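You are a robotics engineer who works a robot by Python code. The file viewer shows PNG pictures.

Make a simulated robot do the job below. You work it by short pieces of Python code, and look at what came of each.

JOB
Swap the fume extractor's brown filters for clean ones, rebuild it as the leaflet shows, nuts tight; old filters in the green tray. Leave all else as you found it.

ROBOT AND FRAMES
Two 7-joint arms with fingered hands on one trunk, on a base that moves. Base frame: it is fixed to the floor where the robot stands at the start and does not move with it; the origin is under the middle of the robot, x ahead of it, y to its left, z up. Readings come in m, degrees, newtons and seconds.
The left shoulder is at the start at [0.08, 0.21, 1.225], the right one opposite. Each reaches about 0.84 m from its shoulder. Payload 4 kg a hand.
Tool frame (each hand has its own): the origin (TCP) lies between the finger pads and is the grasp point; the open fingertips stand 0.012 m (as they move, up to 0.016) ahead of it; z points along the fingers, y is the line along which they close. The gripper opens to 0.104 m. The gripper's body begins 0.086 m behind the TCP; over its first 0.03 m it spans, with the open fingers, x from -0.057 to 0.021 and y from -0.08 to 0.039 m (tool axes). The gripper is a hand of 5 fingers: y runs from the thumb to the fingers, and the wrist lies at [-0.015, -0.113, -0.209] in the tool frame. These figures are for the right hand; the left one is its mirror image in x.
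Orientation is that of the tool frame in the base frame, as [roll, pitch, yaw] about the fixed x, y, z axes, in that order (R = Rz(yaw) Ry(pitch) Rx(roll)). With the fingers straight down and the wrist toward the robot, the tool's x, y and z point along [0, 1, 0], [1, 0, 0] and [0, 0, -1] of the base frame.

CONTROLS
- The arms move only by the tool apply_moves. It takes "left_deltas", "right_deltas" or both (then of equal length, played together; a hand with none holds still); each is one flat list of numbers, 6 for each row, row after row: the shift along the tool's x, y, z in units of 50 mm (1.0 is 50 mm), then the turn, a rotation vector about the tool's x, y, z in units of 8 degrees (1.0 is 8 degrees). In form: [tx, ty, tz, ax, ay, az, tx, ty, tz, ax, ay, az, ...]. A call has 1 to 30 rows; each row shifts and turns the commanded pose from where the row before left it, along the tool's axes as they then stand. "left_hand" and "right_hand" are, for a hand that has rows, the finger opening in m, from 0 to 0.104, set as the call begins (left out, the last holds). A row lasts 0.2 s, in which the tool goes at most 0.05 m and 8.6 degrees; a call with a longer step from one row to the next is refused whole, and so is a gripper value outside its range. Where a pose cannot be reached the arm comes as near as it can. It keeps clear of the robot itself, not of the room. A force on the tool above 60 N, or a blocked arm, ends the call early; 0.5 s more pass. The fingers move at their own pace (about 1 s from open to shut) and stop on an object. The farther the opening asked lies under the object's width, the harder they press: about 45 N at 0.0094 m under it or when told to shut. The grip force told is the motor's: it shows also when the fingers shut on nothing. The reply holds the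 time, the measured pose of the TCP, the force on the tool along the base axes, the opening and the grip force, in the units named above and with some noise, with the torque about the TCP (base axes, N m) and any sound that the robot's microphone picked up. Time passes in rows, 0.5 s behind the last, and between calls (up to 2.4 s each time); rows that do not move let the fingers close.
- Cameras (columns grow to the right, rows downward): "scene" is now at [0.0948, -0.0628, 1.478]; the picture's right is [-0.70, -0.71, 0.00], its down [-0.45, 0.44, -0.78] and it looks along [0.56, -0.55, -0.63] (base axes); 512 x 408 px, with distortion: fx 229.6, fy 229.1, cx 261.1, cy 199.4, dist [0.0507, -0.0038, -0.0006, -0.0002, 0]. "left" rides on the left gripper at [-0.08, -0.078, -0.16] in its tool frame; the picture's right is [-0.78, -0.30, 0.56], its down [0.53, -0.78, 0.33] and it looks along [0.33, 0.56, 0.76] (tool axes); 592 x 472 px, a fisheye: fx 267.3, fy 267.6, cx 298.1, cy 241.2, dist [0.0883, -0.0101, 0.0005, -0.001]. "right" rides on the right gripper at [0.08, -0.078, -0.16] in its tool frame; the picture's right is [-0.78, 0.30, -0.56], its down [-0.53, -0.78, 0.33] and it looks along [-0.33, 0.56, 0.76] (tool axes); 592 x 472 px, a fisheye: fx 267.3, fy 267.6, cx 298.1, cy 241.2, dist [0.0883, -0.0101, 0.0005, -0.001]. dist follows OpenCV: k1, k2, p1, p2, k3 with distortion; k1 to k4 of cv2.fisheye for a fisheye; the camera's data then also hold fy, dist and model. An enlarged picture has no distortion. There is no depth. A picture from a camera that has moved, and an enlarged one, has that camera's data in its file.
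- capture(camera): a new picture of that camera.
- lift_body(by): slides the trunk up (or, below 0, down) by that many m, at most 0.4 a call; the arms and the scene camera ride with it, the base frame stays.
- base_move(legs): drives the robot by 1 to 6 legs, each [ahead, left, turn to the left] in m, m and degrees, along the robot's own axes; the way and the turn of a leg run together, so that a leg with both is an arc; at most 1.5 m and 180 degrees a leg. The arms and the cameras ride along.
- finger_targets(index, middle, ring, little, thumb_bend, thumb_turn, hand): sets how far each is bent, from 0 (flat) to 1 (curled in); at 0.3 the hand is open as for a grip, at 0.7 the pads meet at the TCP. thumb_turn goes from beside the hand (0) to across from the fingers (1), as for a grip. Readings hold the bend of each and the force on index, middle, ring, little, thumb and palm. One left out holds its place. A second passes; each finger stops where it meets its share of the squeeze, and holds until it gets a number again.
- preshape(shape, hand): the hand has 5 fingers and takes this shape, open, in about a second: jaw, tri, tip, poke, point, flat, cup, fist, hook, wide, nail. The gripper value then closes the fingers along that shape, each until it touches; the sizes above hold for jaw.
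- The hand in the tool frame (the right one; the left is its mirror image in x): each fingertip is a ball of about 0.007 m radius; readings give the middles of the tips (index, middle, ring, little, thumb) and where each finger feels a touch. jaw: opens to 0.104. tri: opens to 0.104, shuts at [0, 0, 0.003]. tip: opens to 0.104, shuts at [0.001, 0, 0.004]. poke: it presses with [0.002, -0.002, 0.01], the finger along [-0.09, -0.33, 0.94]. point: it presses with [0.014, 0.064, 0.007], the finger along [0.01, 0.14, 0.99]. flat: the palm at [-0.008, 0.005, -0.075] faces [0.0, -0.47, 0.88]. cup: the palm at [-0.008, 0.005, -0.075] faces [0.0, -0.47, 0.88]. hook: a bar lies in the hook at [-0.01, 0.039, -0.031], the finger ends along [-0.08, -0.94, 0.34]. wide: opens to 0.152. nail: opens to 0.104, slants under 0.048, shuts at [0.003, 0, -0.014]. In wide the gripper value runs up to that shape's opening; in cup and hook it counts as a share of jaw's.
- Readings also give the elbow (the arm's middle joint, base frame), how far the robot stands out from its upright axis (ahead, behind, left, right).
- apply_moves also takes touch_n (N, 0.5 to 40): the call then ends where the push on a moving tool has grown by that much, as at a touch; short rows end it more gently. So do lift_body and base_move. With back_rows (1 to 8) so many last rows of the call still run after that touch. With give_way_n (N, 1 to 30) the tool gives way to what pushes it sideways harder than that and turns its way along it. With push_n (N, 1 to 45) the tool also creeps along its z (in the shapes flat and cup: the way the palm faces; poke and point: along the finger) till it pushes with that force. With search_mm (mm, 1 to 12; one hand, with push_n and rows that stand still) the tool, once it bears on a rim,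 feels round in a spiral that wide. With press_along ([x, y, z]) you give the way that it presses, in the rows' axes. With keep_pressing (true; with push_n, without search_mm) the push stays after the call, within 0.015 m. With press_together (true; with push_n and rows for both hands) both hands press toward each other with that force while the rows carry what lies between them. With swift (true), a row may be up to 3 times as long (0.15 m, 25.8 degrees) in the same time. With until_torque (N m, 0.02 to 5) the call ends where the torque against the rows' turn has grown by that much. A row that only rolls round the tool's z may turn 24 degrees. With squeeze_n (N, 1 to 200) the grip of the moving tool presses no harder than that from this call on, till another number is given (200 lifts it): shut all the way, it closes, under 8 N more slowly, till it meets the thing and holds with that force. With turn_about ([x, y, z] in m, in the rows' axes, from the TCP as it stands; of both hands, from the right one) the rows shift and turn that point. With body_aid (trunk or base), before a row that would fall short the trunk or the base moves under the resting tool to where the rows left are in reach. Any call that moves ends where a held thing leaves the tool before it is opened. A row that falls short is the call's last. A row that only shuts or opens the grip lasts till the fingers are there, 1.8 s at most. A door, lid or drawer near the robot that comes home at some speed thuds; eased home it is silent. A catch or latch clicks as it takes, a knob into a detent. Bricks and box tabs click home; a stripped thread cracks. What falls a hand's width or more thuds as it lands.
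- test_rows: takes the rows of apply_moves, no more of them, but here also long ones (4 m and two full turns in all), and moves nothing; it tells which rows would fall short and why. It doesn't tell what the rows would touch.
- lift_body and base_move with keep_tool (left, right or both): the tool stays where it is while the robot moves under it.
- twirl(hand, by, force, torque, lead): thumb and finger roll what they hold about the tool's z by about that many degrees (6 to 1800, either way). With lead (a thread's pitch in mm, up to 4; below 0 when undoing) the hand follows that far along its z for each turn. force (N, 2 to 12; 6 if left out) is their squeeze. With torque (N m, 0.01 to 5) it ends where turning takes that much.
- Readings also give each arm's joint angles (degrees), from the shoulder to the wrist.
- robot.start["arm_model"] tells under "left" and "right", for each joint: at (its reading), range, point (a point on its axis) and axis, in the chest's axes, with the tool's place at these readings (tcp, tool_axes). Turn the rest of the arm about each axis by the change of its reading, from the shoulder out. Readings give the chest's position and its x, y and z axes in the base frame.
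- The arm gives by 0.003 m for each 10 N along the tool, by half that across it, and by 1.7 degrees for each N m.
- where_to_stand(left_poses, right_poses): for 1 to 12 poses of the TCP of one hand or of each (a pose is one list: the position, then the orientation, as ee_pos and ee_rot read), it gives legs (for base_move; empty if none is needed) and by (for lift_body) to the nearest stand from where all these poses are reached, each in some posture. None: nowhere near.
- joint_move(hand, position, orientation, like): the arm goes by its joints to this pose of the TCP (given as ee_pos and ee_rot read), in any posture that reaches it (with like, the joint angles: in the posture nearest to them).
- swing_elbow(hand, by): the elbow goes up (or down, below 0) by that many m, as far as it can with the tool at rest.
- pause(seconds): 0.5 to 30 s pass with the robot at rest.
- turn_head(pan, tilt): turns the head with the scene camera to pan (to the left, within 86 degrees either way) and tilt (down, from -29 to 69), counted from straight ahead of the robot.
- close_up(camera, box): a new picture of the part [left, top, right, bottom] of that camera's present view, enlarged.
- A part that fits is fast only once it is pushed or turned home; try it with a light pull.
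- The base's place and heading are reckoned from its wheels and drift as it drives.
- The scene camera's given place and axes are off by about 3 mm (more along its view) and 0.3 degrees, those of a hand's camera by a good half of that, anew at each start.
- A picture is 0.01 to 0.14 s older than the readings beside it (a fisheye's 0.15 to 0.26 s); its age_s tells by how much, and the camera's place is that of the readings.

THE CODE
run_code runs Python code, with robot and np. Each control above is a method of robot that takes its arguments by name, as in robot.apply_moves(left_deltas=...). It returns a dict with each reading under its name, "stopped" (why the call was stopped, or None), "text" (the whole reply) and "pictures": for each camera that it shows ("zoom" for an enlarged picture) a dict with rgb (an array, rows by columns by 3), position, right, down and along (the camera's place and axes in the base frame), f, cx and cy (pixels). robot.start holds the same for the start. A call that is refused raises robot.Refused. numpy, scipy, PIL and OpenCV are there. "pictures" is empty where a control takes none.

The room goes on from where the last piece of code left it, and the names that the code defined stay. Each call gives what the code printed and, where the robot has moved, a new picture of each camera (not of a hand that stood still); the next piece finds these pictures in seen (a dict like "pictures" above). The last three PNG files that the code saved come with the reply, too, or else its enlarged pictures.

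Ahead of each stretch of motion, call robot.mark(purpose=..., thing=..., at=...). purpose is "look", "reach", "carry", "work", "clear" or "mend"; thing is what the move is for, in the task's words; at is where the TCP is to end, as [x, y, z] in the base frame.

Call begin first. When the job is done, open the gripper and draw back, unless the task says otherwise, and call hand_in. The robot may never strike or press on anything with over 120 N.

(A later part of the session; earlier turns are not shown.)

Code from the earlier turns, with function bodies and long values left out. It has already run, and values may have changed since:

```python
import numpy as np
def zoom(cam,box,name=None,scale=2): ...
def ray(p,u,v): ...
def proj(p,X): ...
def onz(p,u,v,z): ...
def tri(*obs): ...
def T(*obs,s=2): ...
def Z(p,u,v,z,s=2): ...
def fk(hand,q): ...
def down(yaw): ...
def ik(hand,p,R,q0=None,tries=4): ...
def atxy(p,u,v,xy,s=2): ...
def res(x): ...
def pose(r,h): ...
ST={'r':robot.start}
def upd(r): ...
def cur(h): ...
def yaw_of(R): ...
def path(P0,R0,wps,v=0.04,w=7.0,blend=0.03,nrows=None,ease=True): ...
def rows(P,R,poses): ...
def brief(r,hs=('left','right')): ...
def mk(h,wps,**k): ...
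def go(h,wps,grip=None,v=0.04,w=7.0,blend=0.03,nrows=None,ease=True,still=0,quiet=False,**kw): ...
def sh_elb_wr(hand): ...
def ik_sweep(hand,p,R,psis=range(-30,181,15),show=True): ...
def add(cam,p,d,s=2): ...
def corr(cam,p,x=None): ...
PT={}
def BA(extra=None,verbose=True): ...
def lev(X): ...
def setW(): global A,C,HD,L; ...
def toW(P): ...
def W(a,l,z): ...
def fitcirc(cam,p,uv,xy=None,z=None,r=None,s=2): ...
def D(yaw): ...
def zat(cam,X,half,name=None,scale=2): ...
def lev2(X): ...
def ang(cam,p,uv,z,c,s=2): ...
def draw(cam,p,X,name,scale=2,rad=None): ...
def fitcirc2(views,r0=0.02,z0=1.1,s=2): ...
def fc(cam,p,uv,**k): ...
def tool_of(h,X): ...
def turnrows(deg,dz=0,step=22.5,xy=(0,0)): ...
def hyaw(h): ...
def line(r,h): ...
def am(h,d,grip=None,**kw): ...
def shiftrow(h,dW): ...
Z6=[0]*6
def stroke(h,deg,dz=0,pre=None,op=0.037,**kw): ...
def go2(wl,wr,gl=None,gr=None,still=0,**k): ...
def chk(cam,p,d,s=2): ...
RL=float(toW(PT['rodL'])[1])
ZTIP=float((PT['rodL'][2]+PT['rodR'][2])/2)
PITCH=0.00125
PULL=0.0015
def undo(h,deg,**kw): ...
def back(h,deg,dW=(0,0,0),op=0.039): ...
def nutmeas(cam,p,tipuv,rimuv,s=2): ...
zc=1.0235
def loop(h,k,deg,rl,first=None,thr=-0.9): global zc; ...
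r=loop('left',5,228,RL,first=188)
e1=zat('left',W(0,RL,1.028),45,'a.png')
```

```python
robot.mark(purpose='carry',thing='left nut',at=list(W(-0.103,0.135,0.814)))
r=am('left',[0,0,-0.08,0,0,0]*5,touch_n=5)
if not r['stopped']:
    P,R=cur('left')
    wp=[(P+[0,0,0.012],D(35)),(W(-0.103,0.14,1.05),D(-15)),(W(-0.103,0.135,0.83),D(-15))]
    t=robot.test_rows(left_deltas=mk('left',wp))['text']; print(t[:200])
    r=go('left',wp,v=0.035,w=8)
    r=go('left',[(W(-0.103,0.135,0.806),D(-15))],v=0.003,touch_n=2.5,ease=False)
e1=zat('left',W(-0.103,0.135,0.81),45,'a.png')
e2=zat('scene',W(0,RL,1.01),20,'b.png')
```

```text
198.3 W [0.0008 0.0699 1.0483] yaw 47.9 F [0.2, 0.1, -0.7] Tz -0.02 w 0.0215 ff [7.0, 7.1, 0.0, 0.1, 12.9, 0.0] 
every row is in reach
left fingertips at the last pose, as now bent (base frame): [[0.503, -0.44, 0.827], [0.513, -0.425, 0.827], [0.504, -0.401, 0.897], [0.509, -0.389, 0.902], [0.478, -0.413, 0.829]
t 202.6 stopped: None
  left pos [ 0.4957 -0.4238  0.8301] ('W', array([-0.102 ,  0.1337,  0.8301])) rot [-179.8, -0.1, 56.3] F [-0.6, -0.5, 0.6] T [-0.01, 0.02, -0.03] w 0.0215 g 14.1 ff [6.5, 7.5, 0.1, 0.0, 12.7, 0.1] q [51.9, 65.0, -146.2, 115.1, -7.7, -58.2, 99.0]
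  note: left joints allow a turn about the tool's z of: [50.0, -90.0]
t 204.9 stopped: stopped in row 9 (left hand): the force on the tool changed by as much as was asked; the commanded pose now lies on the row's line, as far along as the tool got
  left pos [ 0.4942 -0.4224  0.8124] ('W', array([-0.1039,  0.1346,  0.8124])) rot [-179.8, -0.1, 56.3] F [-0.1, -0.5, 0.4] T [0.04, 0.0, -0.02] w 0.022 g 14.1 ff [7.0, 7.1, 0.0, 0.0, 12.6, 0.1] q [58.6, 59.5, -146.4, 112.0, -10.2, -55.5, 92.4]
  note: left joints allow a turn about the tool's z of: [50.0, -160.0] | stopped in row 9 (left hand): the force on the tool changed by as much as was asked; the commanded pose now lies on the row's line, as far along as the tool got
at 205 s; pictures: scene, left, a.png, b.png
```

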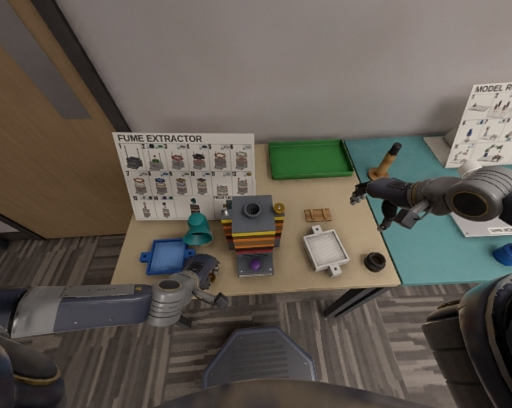

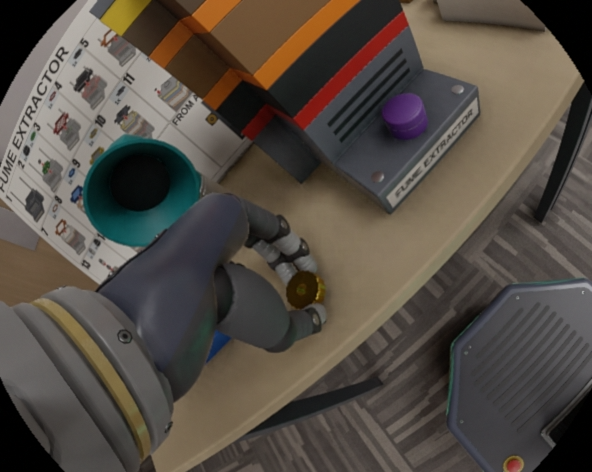

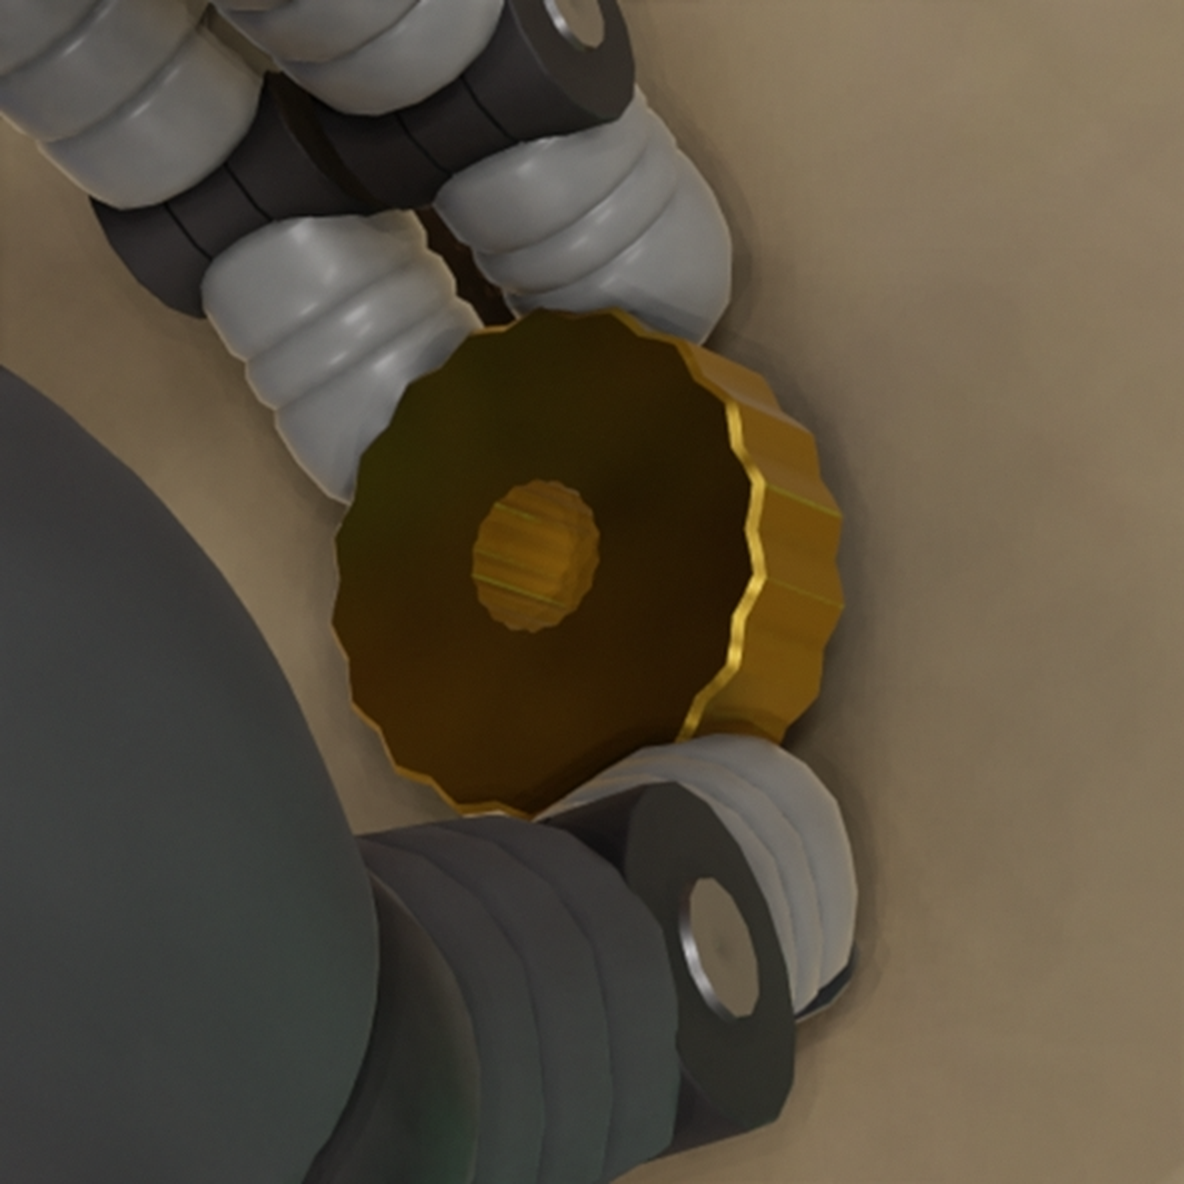

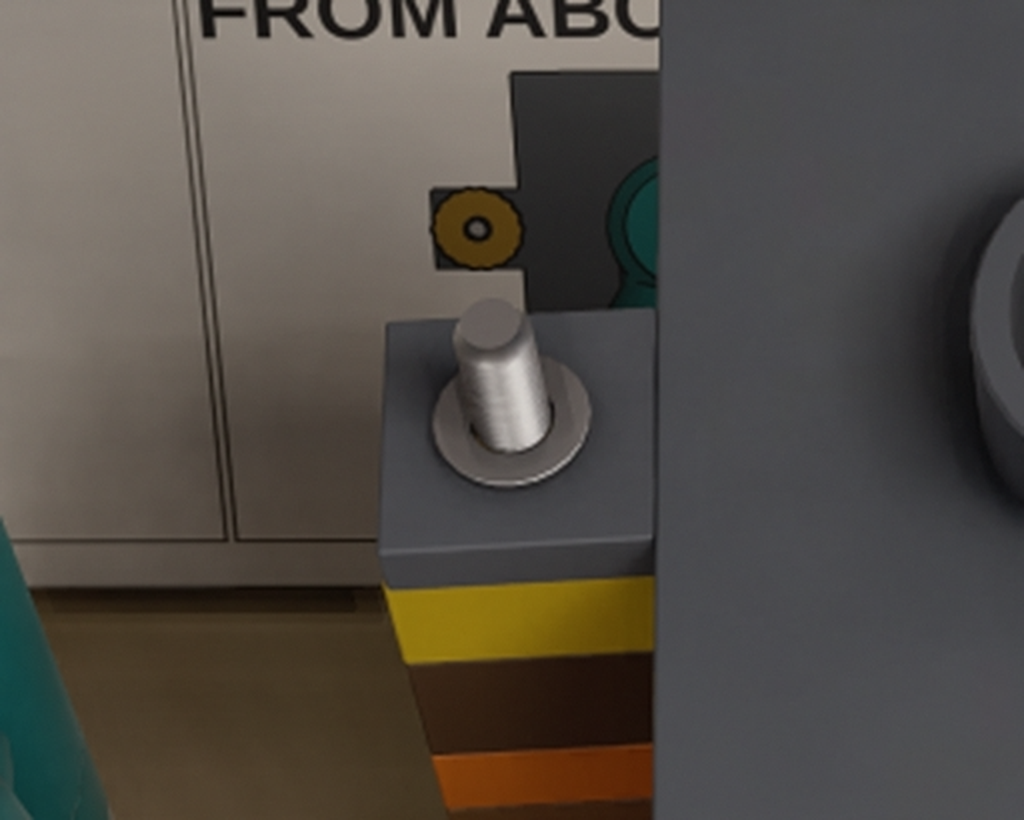

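```python
NL=cur('left')
robot.mark(purpose='reach',thing='right nut',at=list(W(0,-RL,1.0215)))
am('left',Z6*2,0.044)
r=upd(robot.preshape(shape='tri',hand='right'))
P,R=cur('left')
wl=[(P+[0,0,0.08],R),(W(-0.09,0.19,1.02),D(-35)),(W(-0.02,0.22,1.05),D(-55))]
wr=[(W(-0.01,-0.13,1.075),D(0)),(W(0,-RL,1.06),D(-30)),(W(0,-RL,1.044),D(-35))]
r=go2(wl,wr,gr=0.044,v=0.03,w=8,still=1); print(r['left_elbow'],r['right_elbow'])
h4=zat('right',W(0,-RL,1.025),60,'a.png')
print(robot.test_rows(right_deltas=[0,0,0.4,0,0,0]+turnrows(-220,step=19))['text'][:300])
```

```text
206.6 W [-0.1035  0.1346  0.8125] yaw -15.0 F [0.0, 0.9, 0.2] Tz -0.04 w 0.0437 ff [0.0, 0.1, 0.0, 0.0, 0.0, 0.1] 
t 212.0 stopped: None
  left pos [ 0.5993 -0.3696  1.0495] ('W', array([-0.0212,  0.2183,  1.0495])) rot [179.7, 0.1, 16.2] F [-0.1, 0.6, -0.1] T [-0.02, 0.01, -0.03] w 0.0437 g 0.2 ff [0.1, 0.1, 0.0, 0.0, 0.0, 0.1] q [75.0, 96.1, -103.2, 113.3, 108.1, -41.1, -29.0]
  right pos [ 0.5288 -0.6484  1.0439] ('W', array([ 0.0013, -0.0684,  1.0439])) rot [-180.0, 0.3, 36.3] F [-1.1, -0.7, 0.5] T [-0.01, -0.04, 0.01] w 0.0435 g 0.0 ff [0.0, 0.0, 0.0, 0.0, 0.0, 0.0] q [17.0, 93.5, -102.9, 111.0, 60.8, -101.4, 130.8]
  note: left joints allow a turn about the tool's z of: [170.0, -10.0] | right joints allow a turn about the tool's z of: [60.0, -60.0]
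[0.4245, -0.0073, 1.3352] [0.4001, -0.8534, 1.321]
every row is in reach
right fingertips at the last pose, as now bent (base frame): [[0.499, -0.651, 1.018], [0.502, -0.633, 1.018], [0.541, -0.626, 1.077], [0.544, -0.615, 1.084], [0.557, -0.656, 1.019]]
at 212 s; pictures: scene, right, left, a.png
```

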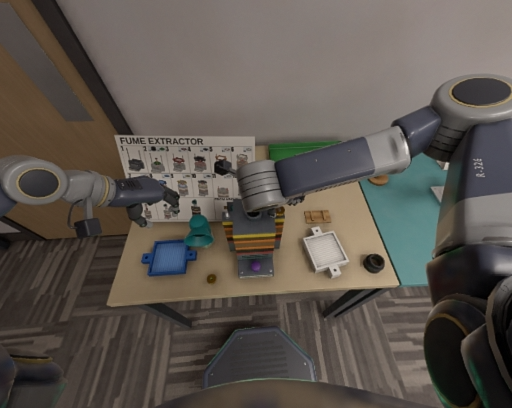

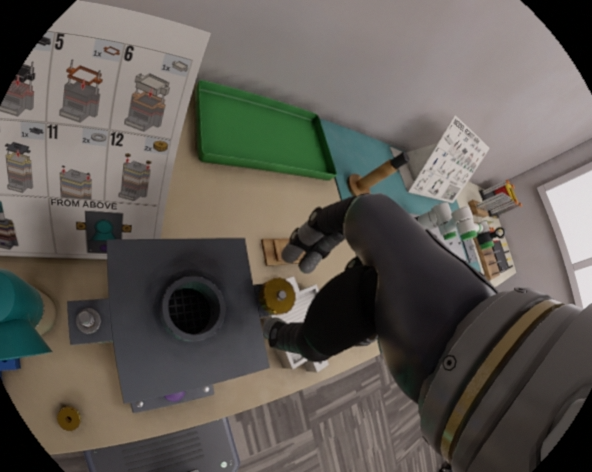

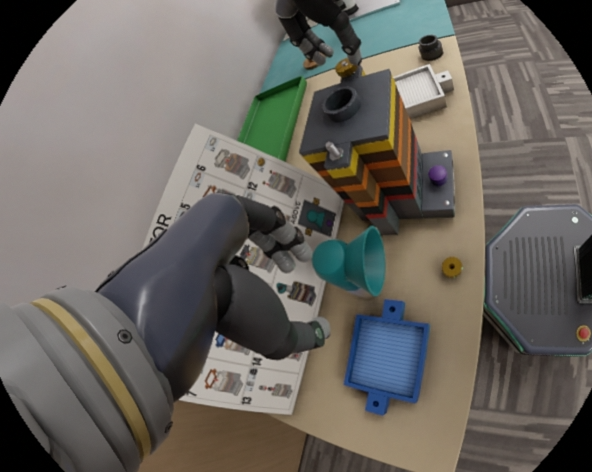

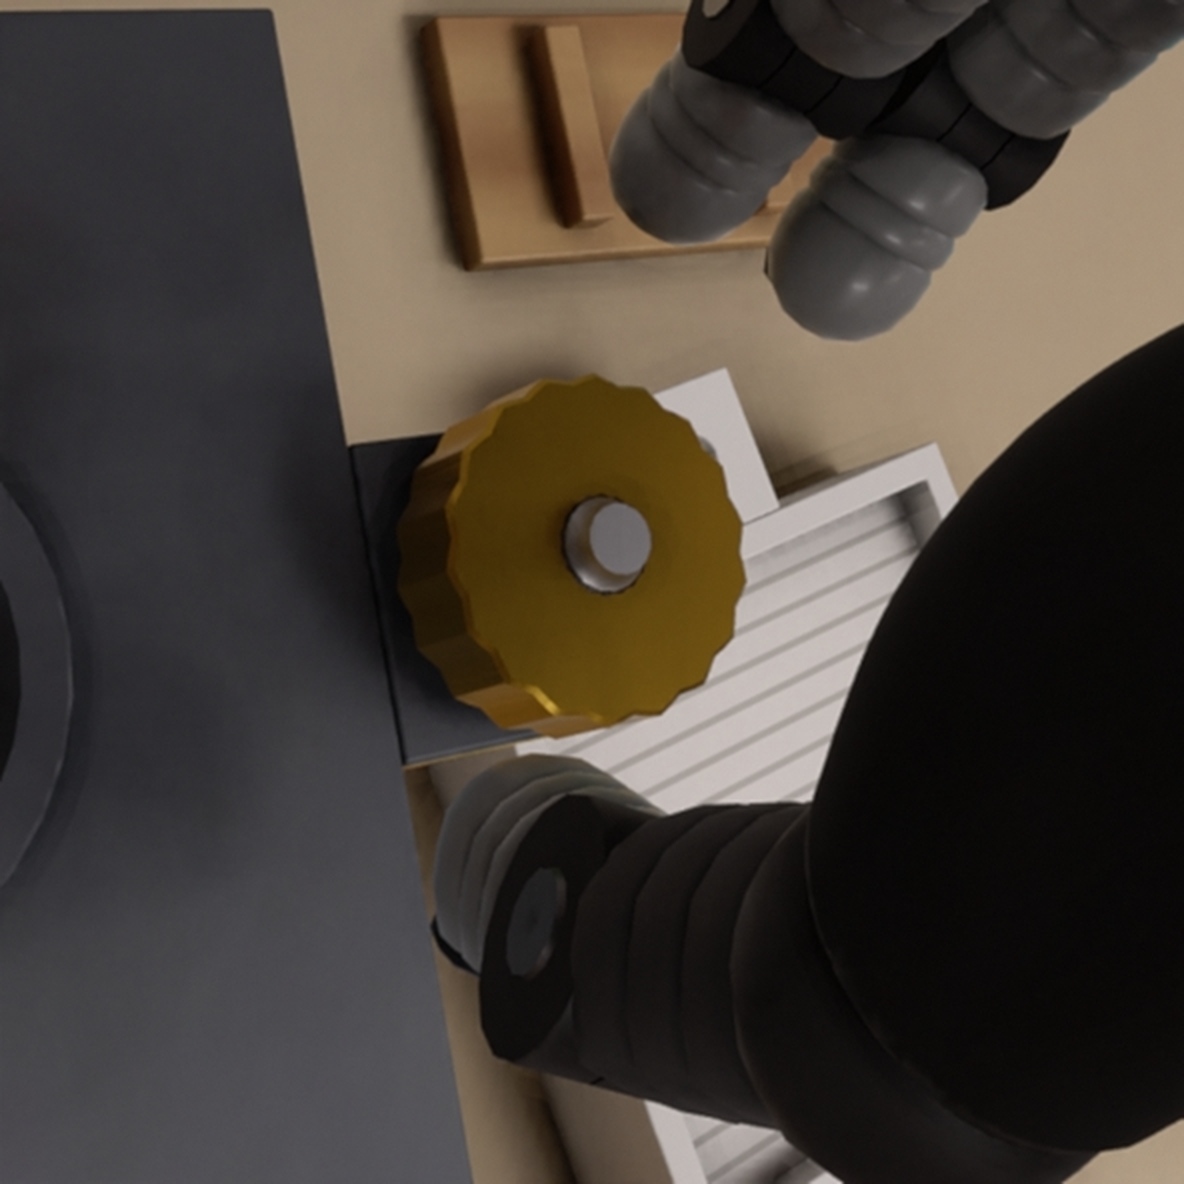

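```python
chk('right',h4,dict(rodR=(620,538),wdFL=(479,262),wBR=(935,444)))
nutmeas('right',h4,[(589,540),(598,512),(621,501),(644,514),(652,542),(642,567),(619,576),(597,563)],[(595,374),(647,392),(691,423),(723,469),(745,522),(747,580),(733,636),(705,683),(661,714),(498,408),(463,453),(448,508),(449,570),(467,629),(541,379)])
r=go('right',[(W(0,-RL,1.022),D(-35))],v=0.01)
robot.mark(purpose='work',thing='right nut',at=list(W(0,-RL,1.028)))
am('right',Z6*2,0.0,squeeze_n=22); print(ST['r']['right_touch'])
for i in range(4):
    am('right',[0,0,0,0,0,-0.75]+Z6*2)
e1=zat('right',W(0,-RL,1.025),45,'a.png')
```

```text
rodR [ 1.767  -1.5089]
wdFL [ 1.5498 -1.915 ]
wBR [ 1.0453 -1.6197]
tipW [ 0.0017 -0.0706  1.0259] protrusion mm 3.1 r 14.9 res 0.25
t 213.1 stopped: None
  right pos [ 0.5251 -0.648   1.0201] ('W', array([-0.0023, -0.0692,  1.0201])) rot [179.9, -0.3, 36.3] F [0.6, -0.1, 0.9] T [0.0, -0.01, 0.0] w 0.0435 g 0.0 ff [0.0, 0.1, 0.1, 0.1, 0.1, 0.0] q [16.8, 90.5, -106.2, 110.9, 56.9, -99.9, 132.8]
  note: right joints allow a turn about the tool's z of: [50.0, -60.0]
215.0 W [-0.002  -0.0693  1.0201] yaw -35.1 F [0.2, -0.5, 0.0] Tz -0.05 w 0.0233 ff [8.6, 6.7, 0.1, 0.1, 15.1, 0.0] 
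[[0.0074, 0.0139, 0.0035], [-0.0068, 0.0147, 0.0034], None, None, [-0.0001, -0.0127, 0.0019]]
216.5 W [-0.0018 -0.0695  1.0201] yaw -29.1 F [0.6, -0.5, 0.3] Tz -0.04 w 0.021 ff [11.3, 9.5, 0.0, 0.0, 20.2, 0.1] 
217.6 W [ 0.     -0.0678  1.0208] yaw -23.2 F [1.4, 0.8, 1.0] Tz -0.04 w 0.0202 ff [9.1, 8.0, 0.1, 0.0, 15.8, 0.1] 
219.0 W [ 0.0001 -0.0681  1.0204] yaw -17.0 F [0.0, 1.3, 0.9] Tz -0.03 w 0.0214 ff [10.3, 9.0, 0.1, 0.0, 18.8, 0.0] 
220.6 W [ 0.0003 -0.068   1.0205] yaw -11.1 F [1.1, -0.3, -0.3] Tz 0.02 w 0.0212 ff [10.8, 9.4, 0.0, 0.0, 17.6, 0.0]
at 221 s; pictures: scene, right, a.png
```

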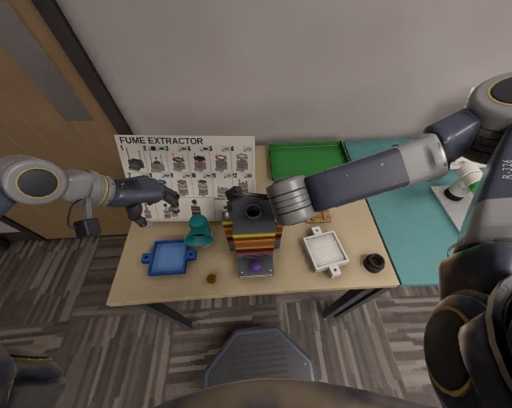

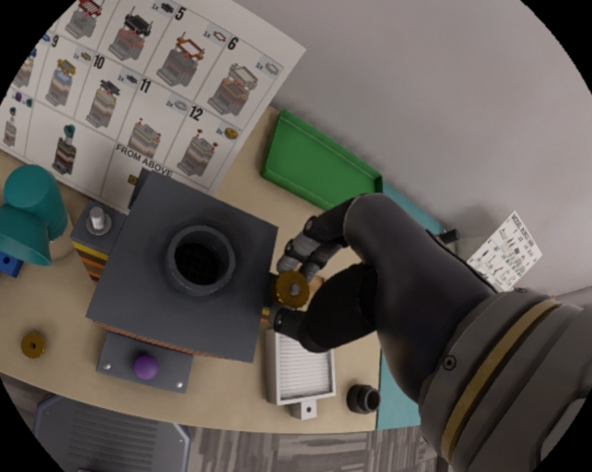

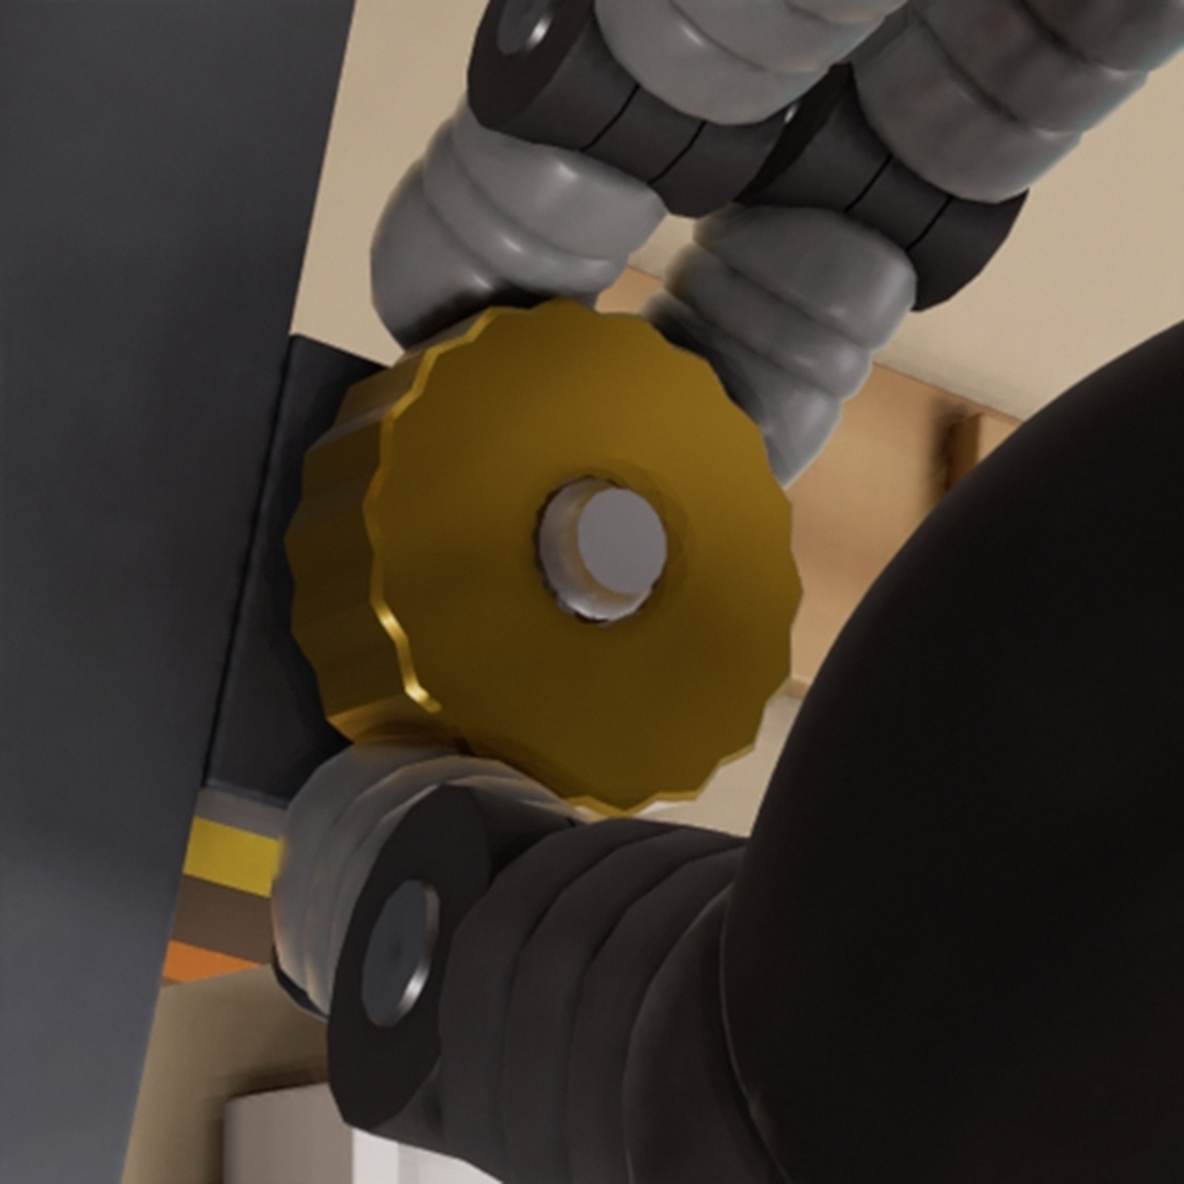

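```python
zc=1.0222
r=undo('right',192,squeeze_n=14)
if not r['stopped']:
    r=loop('right',7,222,-RL,thr=-0.9)
e1=zat('right',W(0,-RL,1.028),45,'a.png')
e2=zat('left',W(0,-RL,1.02),25,'b.png')
```

```text
224.6 W [ 0.     -0.0709  1.0204] yaw -179.2 F [0.8, -4.6, 0.6] Tz -0.02 w 0.0212 ff [7.8, 4.8, 0.0, 0.1, 13.3, 0.0] 
229.1 W [-0.0011 -0.0688  1.0209] yaw -41.0 F [0.3, 0.2, 0.8] Tz 0.02 w 0.0392 ff [0.1, 0.1, 0.0, 0.1, 0.1, 0.1] 
233.9 W [-0.0012 -0.0691  1.0241] yaw -179.1 F [0.0, -5.7, -2.1] Tz -0.04 w 0.0212 ff [8.4, 4.3, 0.1, 0.0, 12.5, 0.0] 
238.4 W [-0.0013 -0.0686  1.0218] yaw -41.0 F [-0.8, -0.1, -1.0] Tz -0.02 w 0.0381 ff [0.0, 0.0, 0.0, 0.0, 0.1, 0.0] 
242.7 W [ 0.0005 -0.0698  1.0243] yaw -179.6 F [0.8, -4.5, -0.5] Tz -0.05 w 0.0215 ff [7.6, 5.9, 0.0, 0.0, 13.2, 0.0]
at 243 s; pictures: scene, right, a.png, b.png
```

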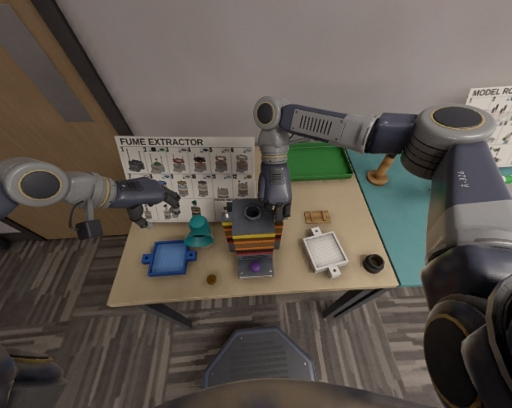

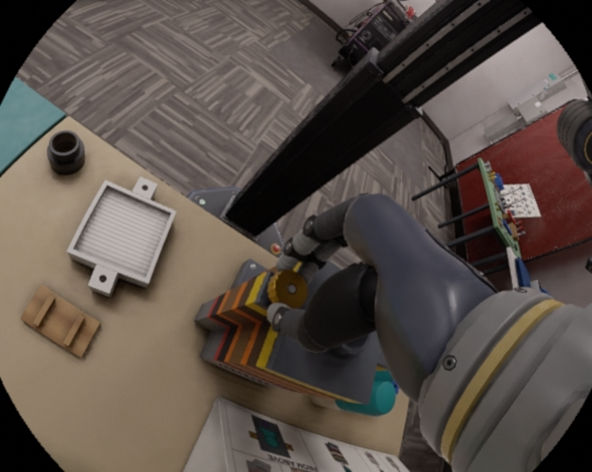

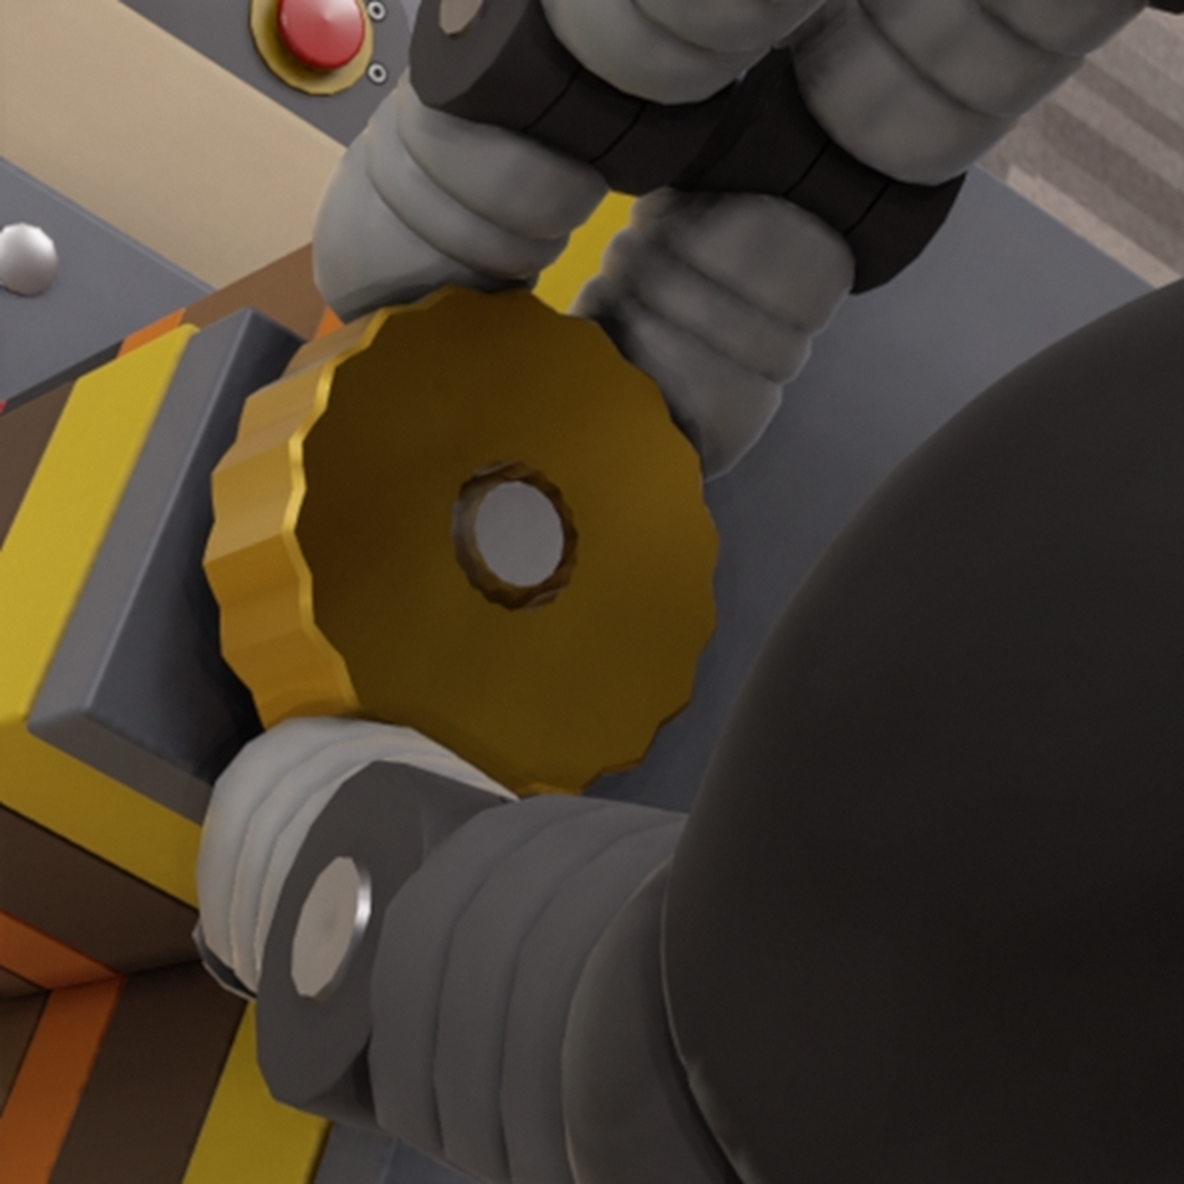

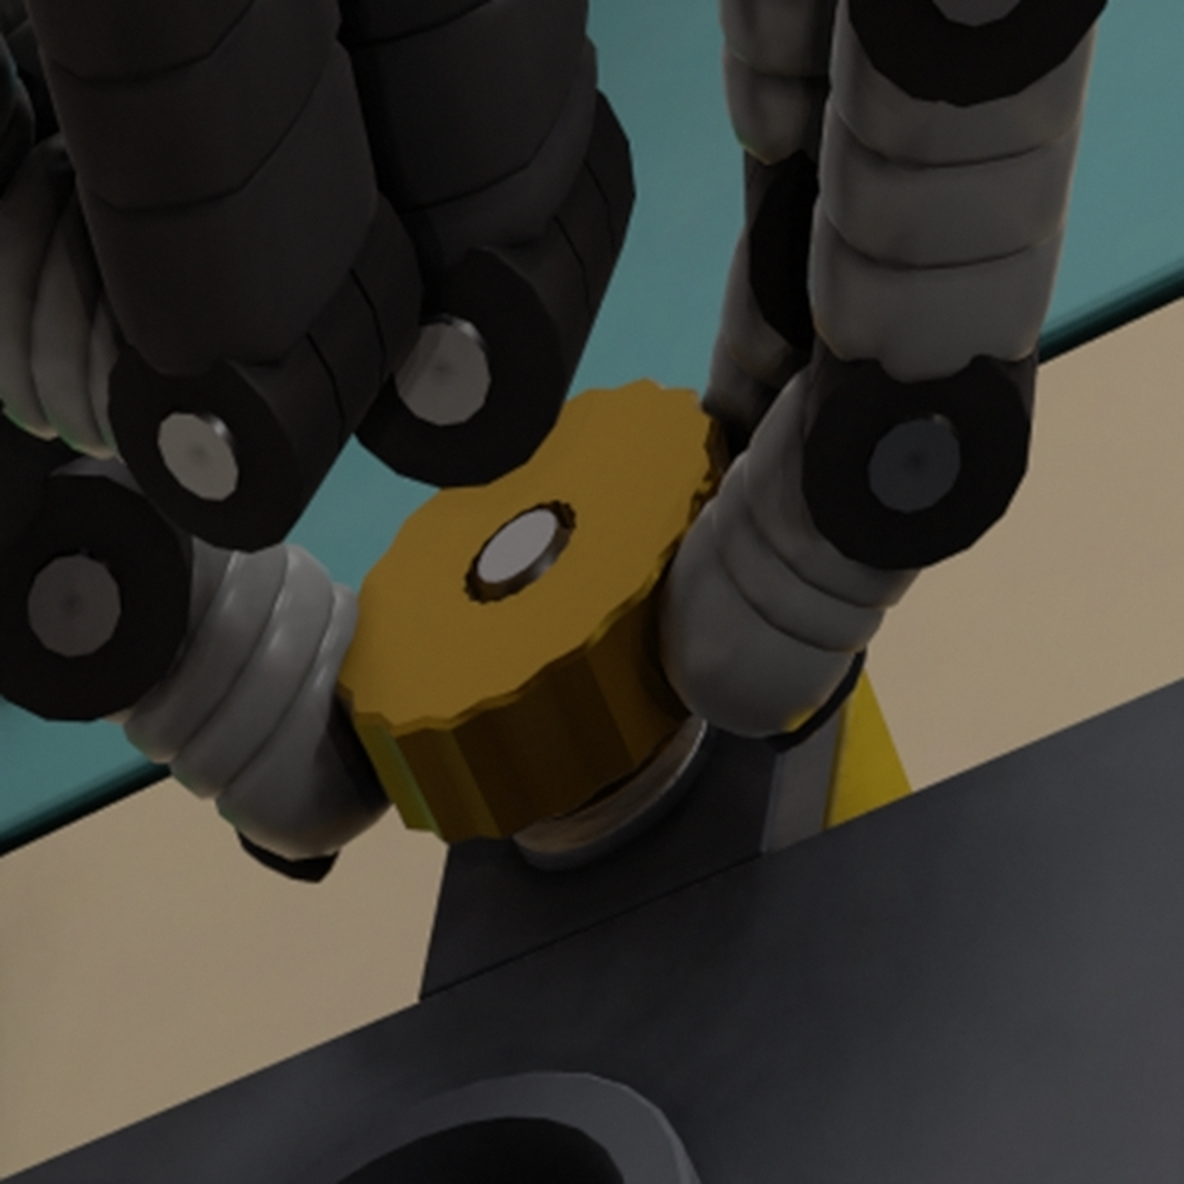

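```python
add('right',e1,dict(rodR=(520,533),earRF=(247,309),scR=(22,259)))
add('right',h4,dict(rodR=(620,538),wdFL=(479,262),wBR=(935,444)))
add('left',e2,dict(rodR=(519,545)))
r=loop('right',3,222,-RL,thr=99)
if not r['stopped'] and 'heard' not in r['text']:
    zc+=PITCH*222/360
    r=back('right',222,(0,0,-PULL))
    PULL=0.003; r=undo('right',222); PULL=0.0015
e1=zat('right',W(0,-RL,1.028),45,'a.png')
e2=zat('left',W(0,-RL,1.02),25,'b.png')
```

```text
247.1 W [-0.001  -0.069   1.0227] yaw -41.0 F [-0.3, 0.3, 0.0] Tz 0.04 w 0.0383 ff [0.0, 0.0, 0.0, 0.0, 0.0, 0.1] 
251.3 W [ 0.     -0.0702  1.0242] yaw -179.1 F [1.1, -2.8, 0.0] Tz -0.04 w 0.0217 ff [6.4, 6.5, 0.1, 0.1, 12.7, 0.0] 
255.7 W [-0.0008 -0.0688  1.0237] yaw -41.1 F [0.1, 0.0, 0.6] Tz 0.0 w 0.0389 ff [0.1, 0.0, 0.1, 0.1, 0.1, 0.1] 
260.2 W [ 0.001  -0.0687  1.026 ] yaw -179.3 F [0.7, -3.1, -1.9] Tz 0.0 w 0.0224 ff [6.0, 5.3, 0.0, 0.0, 11.9, 0.0] 
264.4 W [-0.0005 -0.0699  1.0265] yaw -41.2 F [0.4, 0.3, 0.5] Tz 0.04 w 0.0389 ff [0.1, 0.0, 0.1, 0.0, 0.0, 0.0] 
269.3 W [ 0.0009 -0.0722  1.0289] yaw -179.1 F [-0.4, -5.2, 0.6] Tz -0.02 w 0.0213 ff [6.7, 6.3, 0.0, 0.0, 13.7, 0.1] 
274.5 W [ 0.0007 -0.0687  1.0279] yaw -41.1 F [0.1, -0.3, -0.5] Tz 0.01 w 0.0381 ff [0.1, 0.0, 0.0, 0.0, 0.0, 0.0] 
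278.8 W [-0.0003 -0.0708  1.0308] yaw -179.1 F [-0.7, -2.6, -0.2] Tz 0.02 w 0.02 ff [7.7, 6.5, 0.1, 0.0, 13.0, 0.0]
at 279 s; pictures: scene, right, a.png, b.png
```

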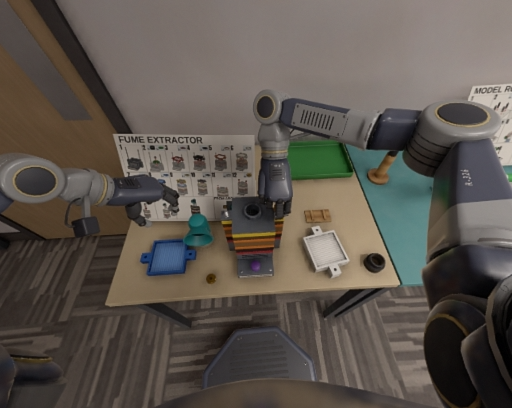

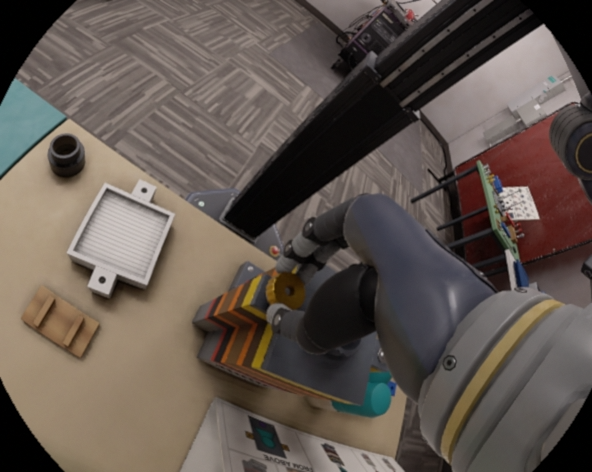

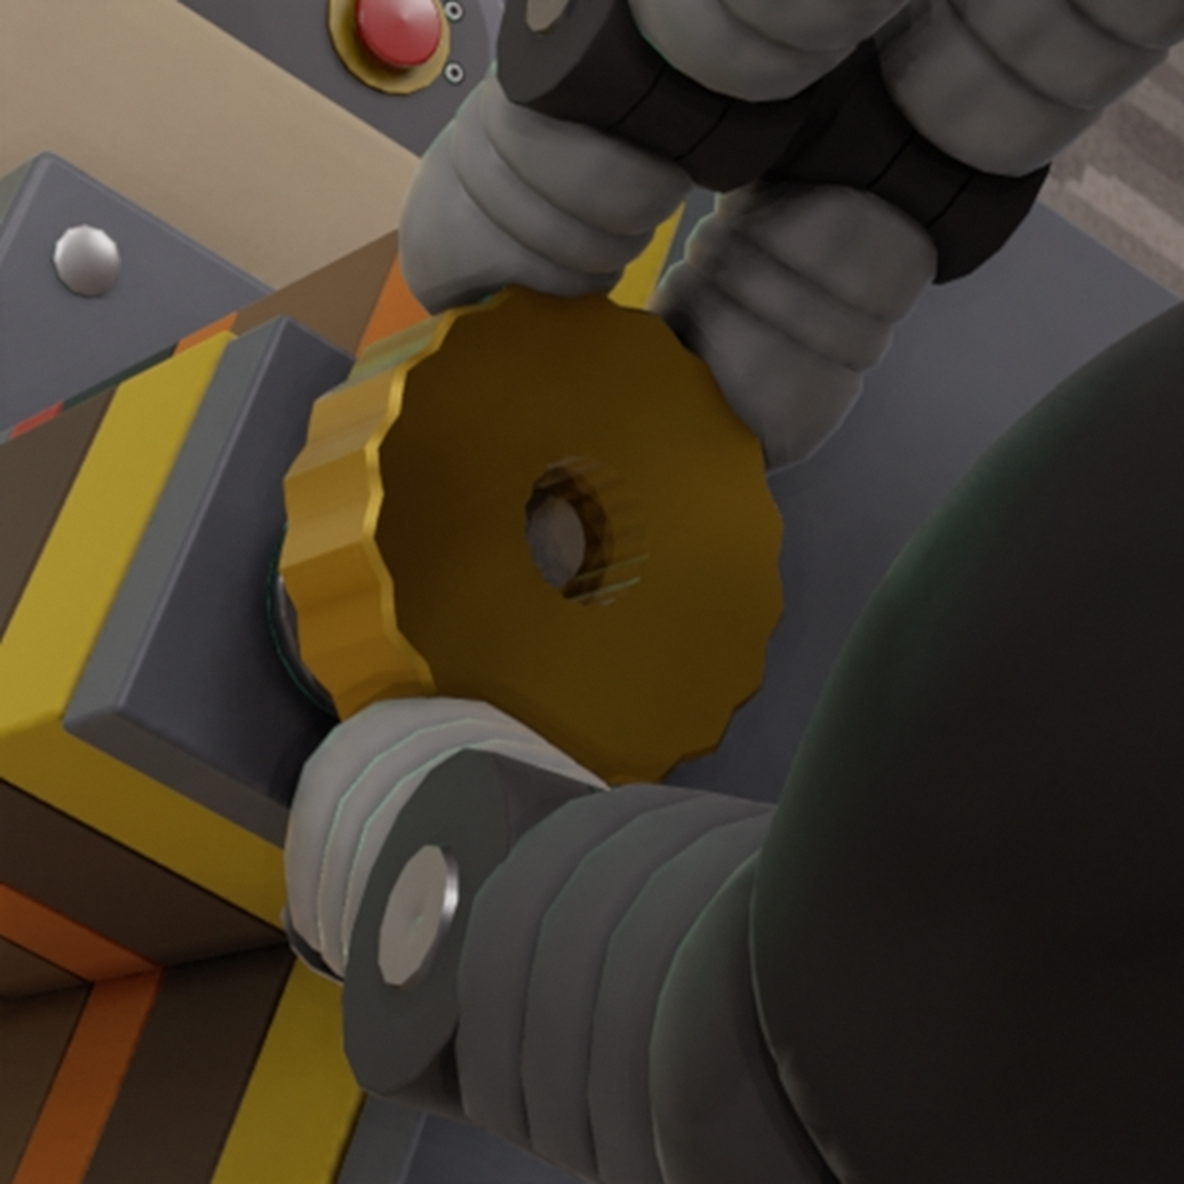

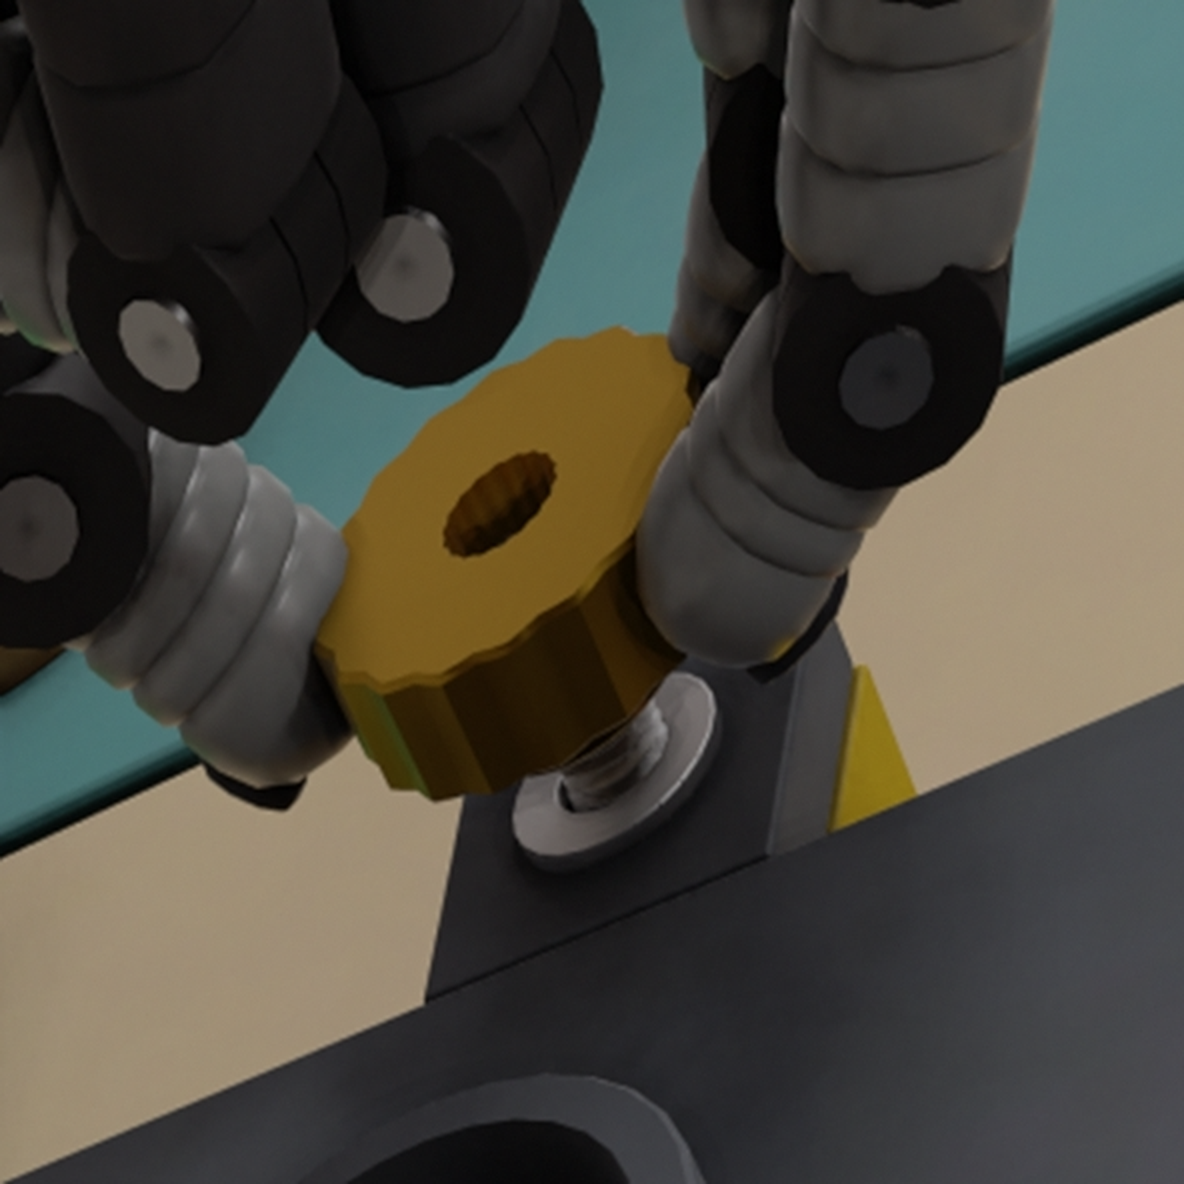

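```python
robot.mark(purpose='carry',thing='right nut',at=list(W(0.05,-0.365,0.813)))
r=am('right',[0,0,-0.08,0,0,0]*5,touch_n=5)
if not r['stopped']:
    P,R=cur('right')
    wp=[(P+[0,0,0.012],D(170)),(W(0.03,-0.22,1.03),D(110)),(W(0.05,-0.365,0.90),D(60)),(W(0.05,-0.365,0.828),D(55))]
    t=robot.test_rows(right_deltas=mk('right',wp))['text']; print(t[:200])
    r=go('right',wp,v=0.035,w=8,blend=0.05)
    r=go('right',[(W(0.05,-0.365,0.806),D(55))],v=0.003,touch_n=2.5,ease=False)
Cold=C.copy(); BA(lev2); print('rods in old W',toW(PT['rodL']),toW(PT['rodR']),toW(PT['wFLb']))
k1=zoom('scene',[215,190,293,232],'a.png')
k2=zat('left',W(0,0,1.01),60,'b.png')
```

```text
280.3 W [ 0.0013 -0.0688  1.0508] yaw -179.1 F [-0.6, -0.2, -1.3] Tz 0.01 w 0.0203 ff [6.9, 6.9, 0.0, 0.1, 12.1, 0.0] 
every row is in reach
right fingertips at the last pose, as now bent (base frame): [[0.487, -0.929, 0.824], [0.499, -0.942, 0.824], [0.491, -0.968, 0.893], [0.496, -0.979, 0.9], [0.464, -0.959, 0.825]
t 285.3 stopped: None
  right pos [ 0.4808 -0.9452  0.829 ] ('W', array([ 0.0509, -0.365 ,  0.829 ])) rot [-179.8, 0.3, 126.5] F [-0.3, 0.1, -0.7] T [-0.01, -0.02, 0.03] w 0.0215 g 14.8 ff [7.9, 5.8, 0.0, 0.1, 12.8, 0.0] q [74.1, 63.9, -107.4, 61.6, 114.6, -49.7, -81.8]
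  note: right joints allow a turn about the tool's z of: [30.0, -100.0]
t 287.2 stopped: stopped in row 7 (right hand): the force on the tool changed by as much as was asked; the commanded pose now lies on the row's line, as far along as the tool got
  right pos [ 0.4805 -0.946   0.8132] ('W', array([ 0.0509, -0.3658,  0.8132])) rot [179.7, 0.0, 126.5] F [1.6, -0.2, 1.1] T [0.01, -0.04, 0.01] w 0.0213 g 14.3 ff [8.6, 6.5, 0.1, 0.1, 13.3, 0.1] q [73.5, 61.4, -106.4, 58.5, 114.6, -50.4, -84.5]
  note: right joints allow a turn about the tool's z of: [30.0, -90.0] | stopped in row 7 (right hand): the force on the tool changed by as much as was asked; the commanded pose now lies on the row's line, as far along as the tool got
scene [ 1.6333 -0.3738 -1.6269] [ 0.2813  0.0501 -0.2057]
left [-0.2623 -0.2585 -3.9901] [-0.0553  0.0215 -0.101 ]
right [ 0.6314 -0.1102 -2.2847] [0.0184 0.2045 0.1176]
rms mm 0.5063675745455625 worst [('right', 'earRF', np.float64(2.3)), ('left', 'earLF', np.float64(2.2)), ('left', 'rodL', np.float64(2.1)), ('left', 'scL', np.float64(1.7))]
rods in old W [-0.0005  0.0679  1.0257] [-0.0001 -0.0709  1.0258] [-0.1015 -0.186   0.8007]
at 287 s; pictures: scene, right, a.png, b.png
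```

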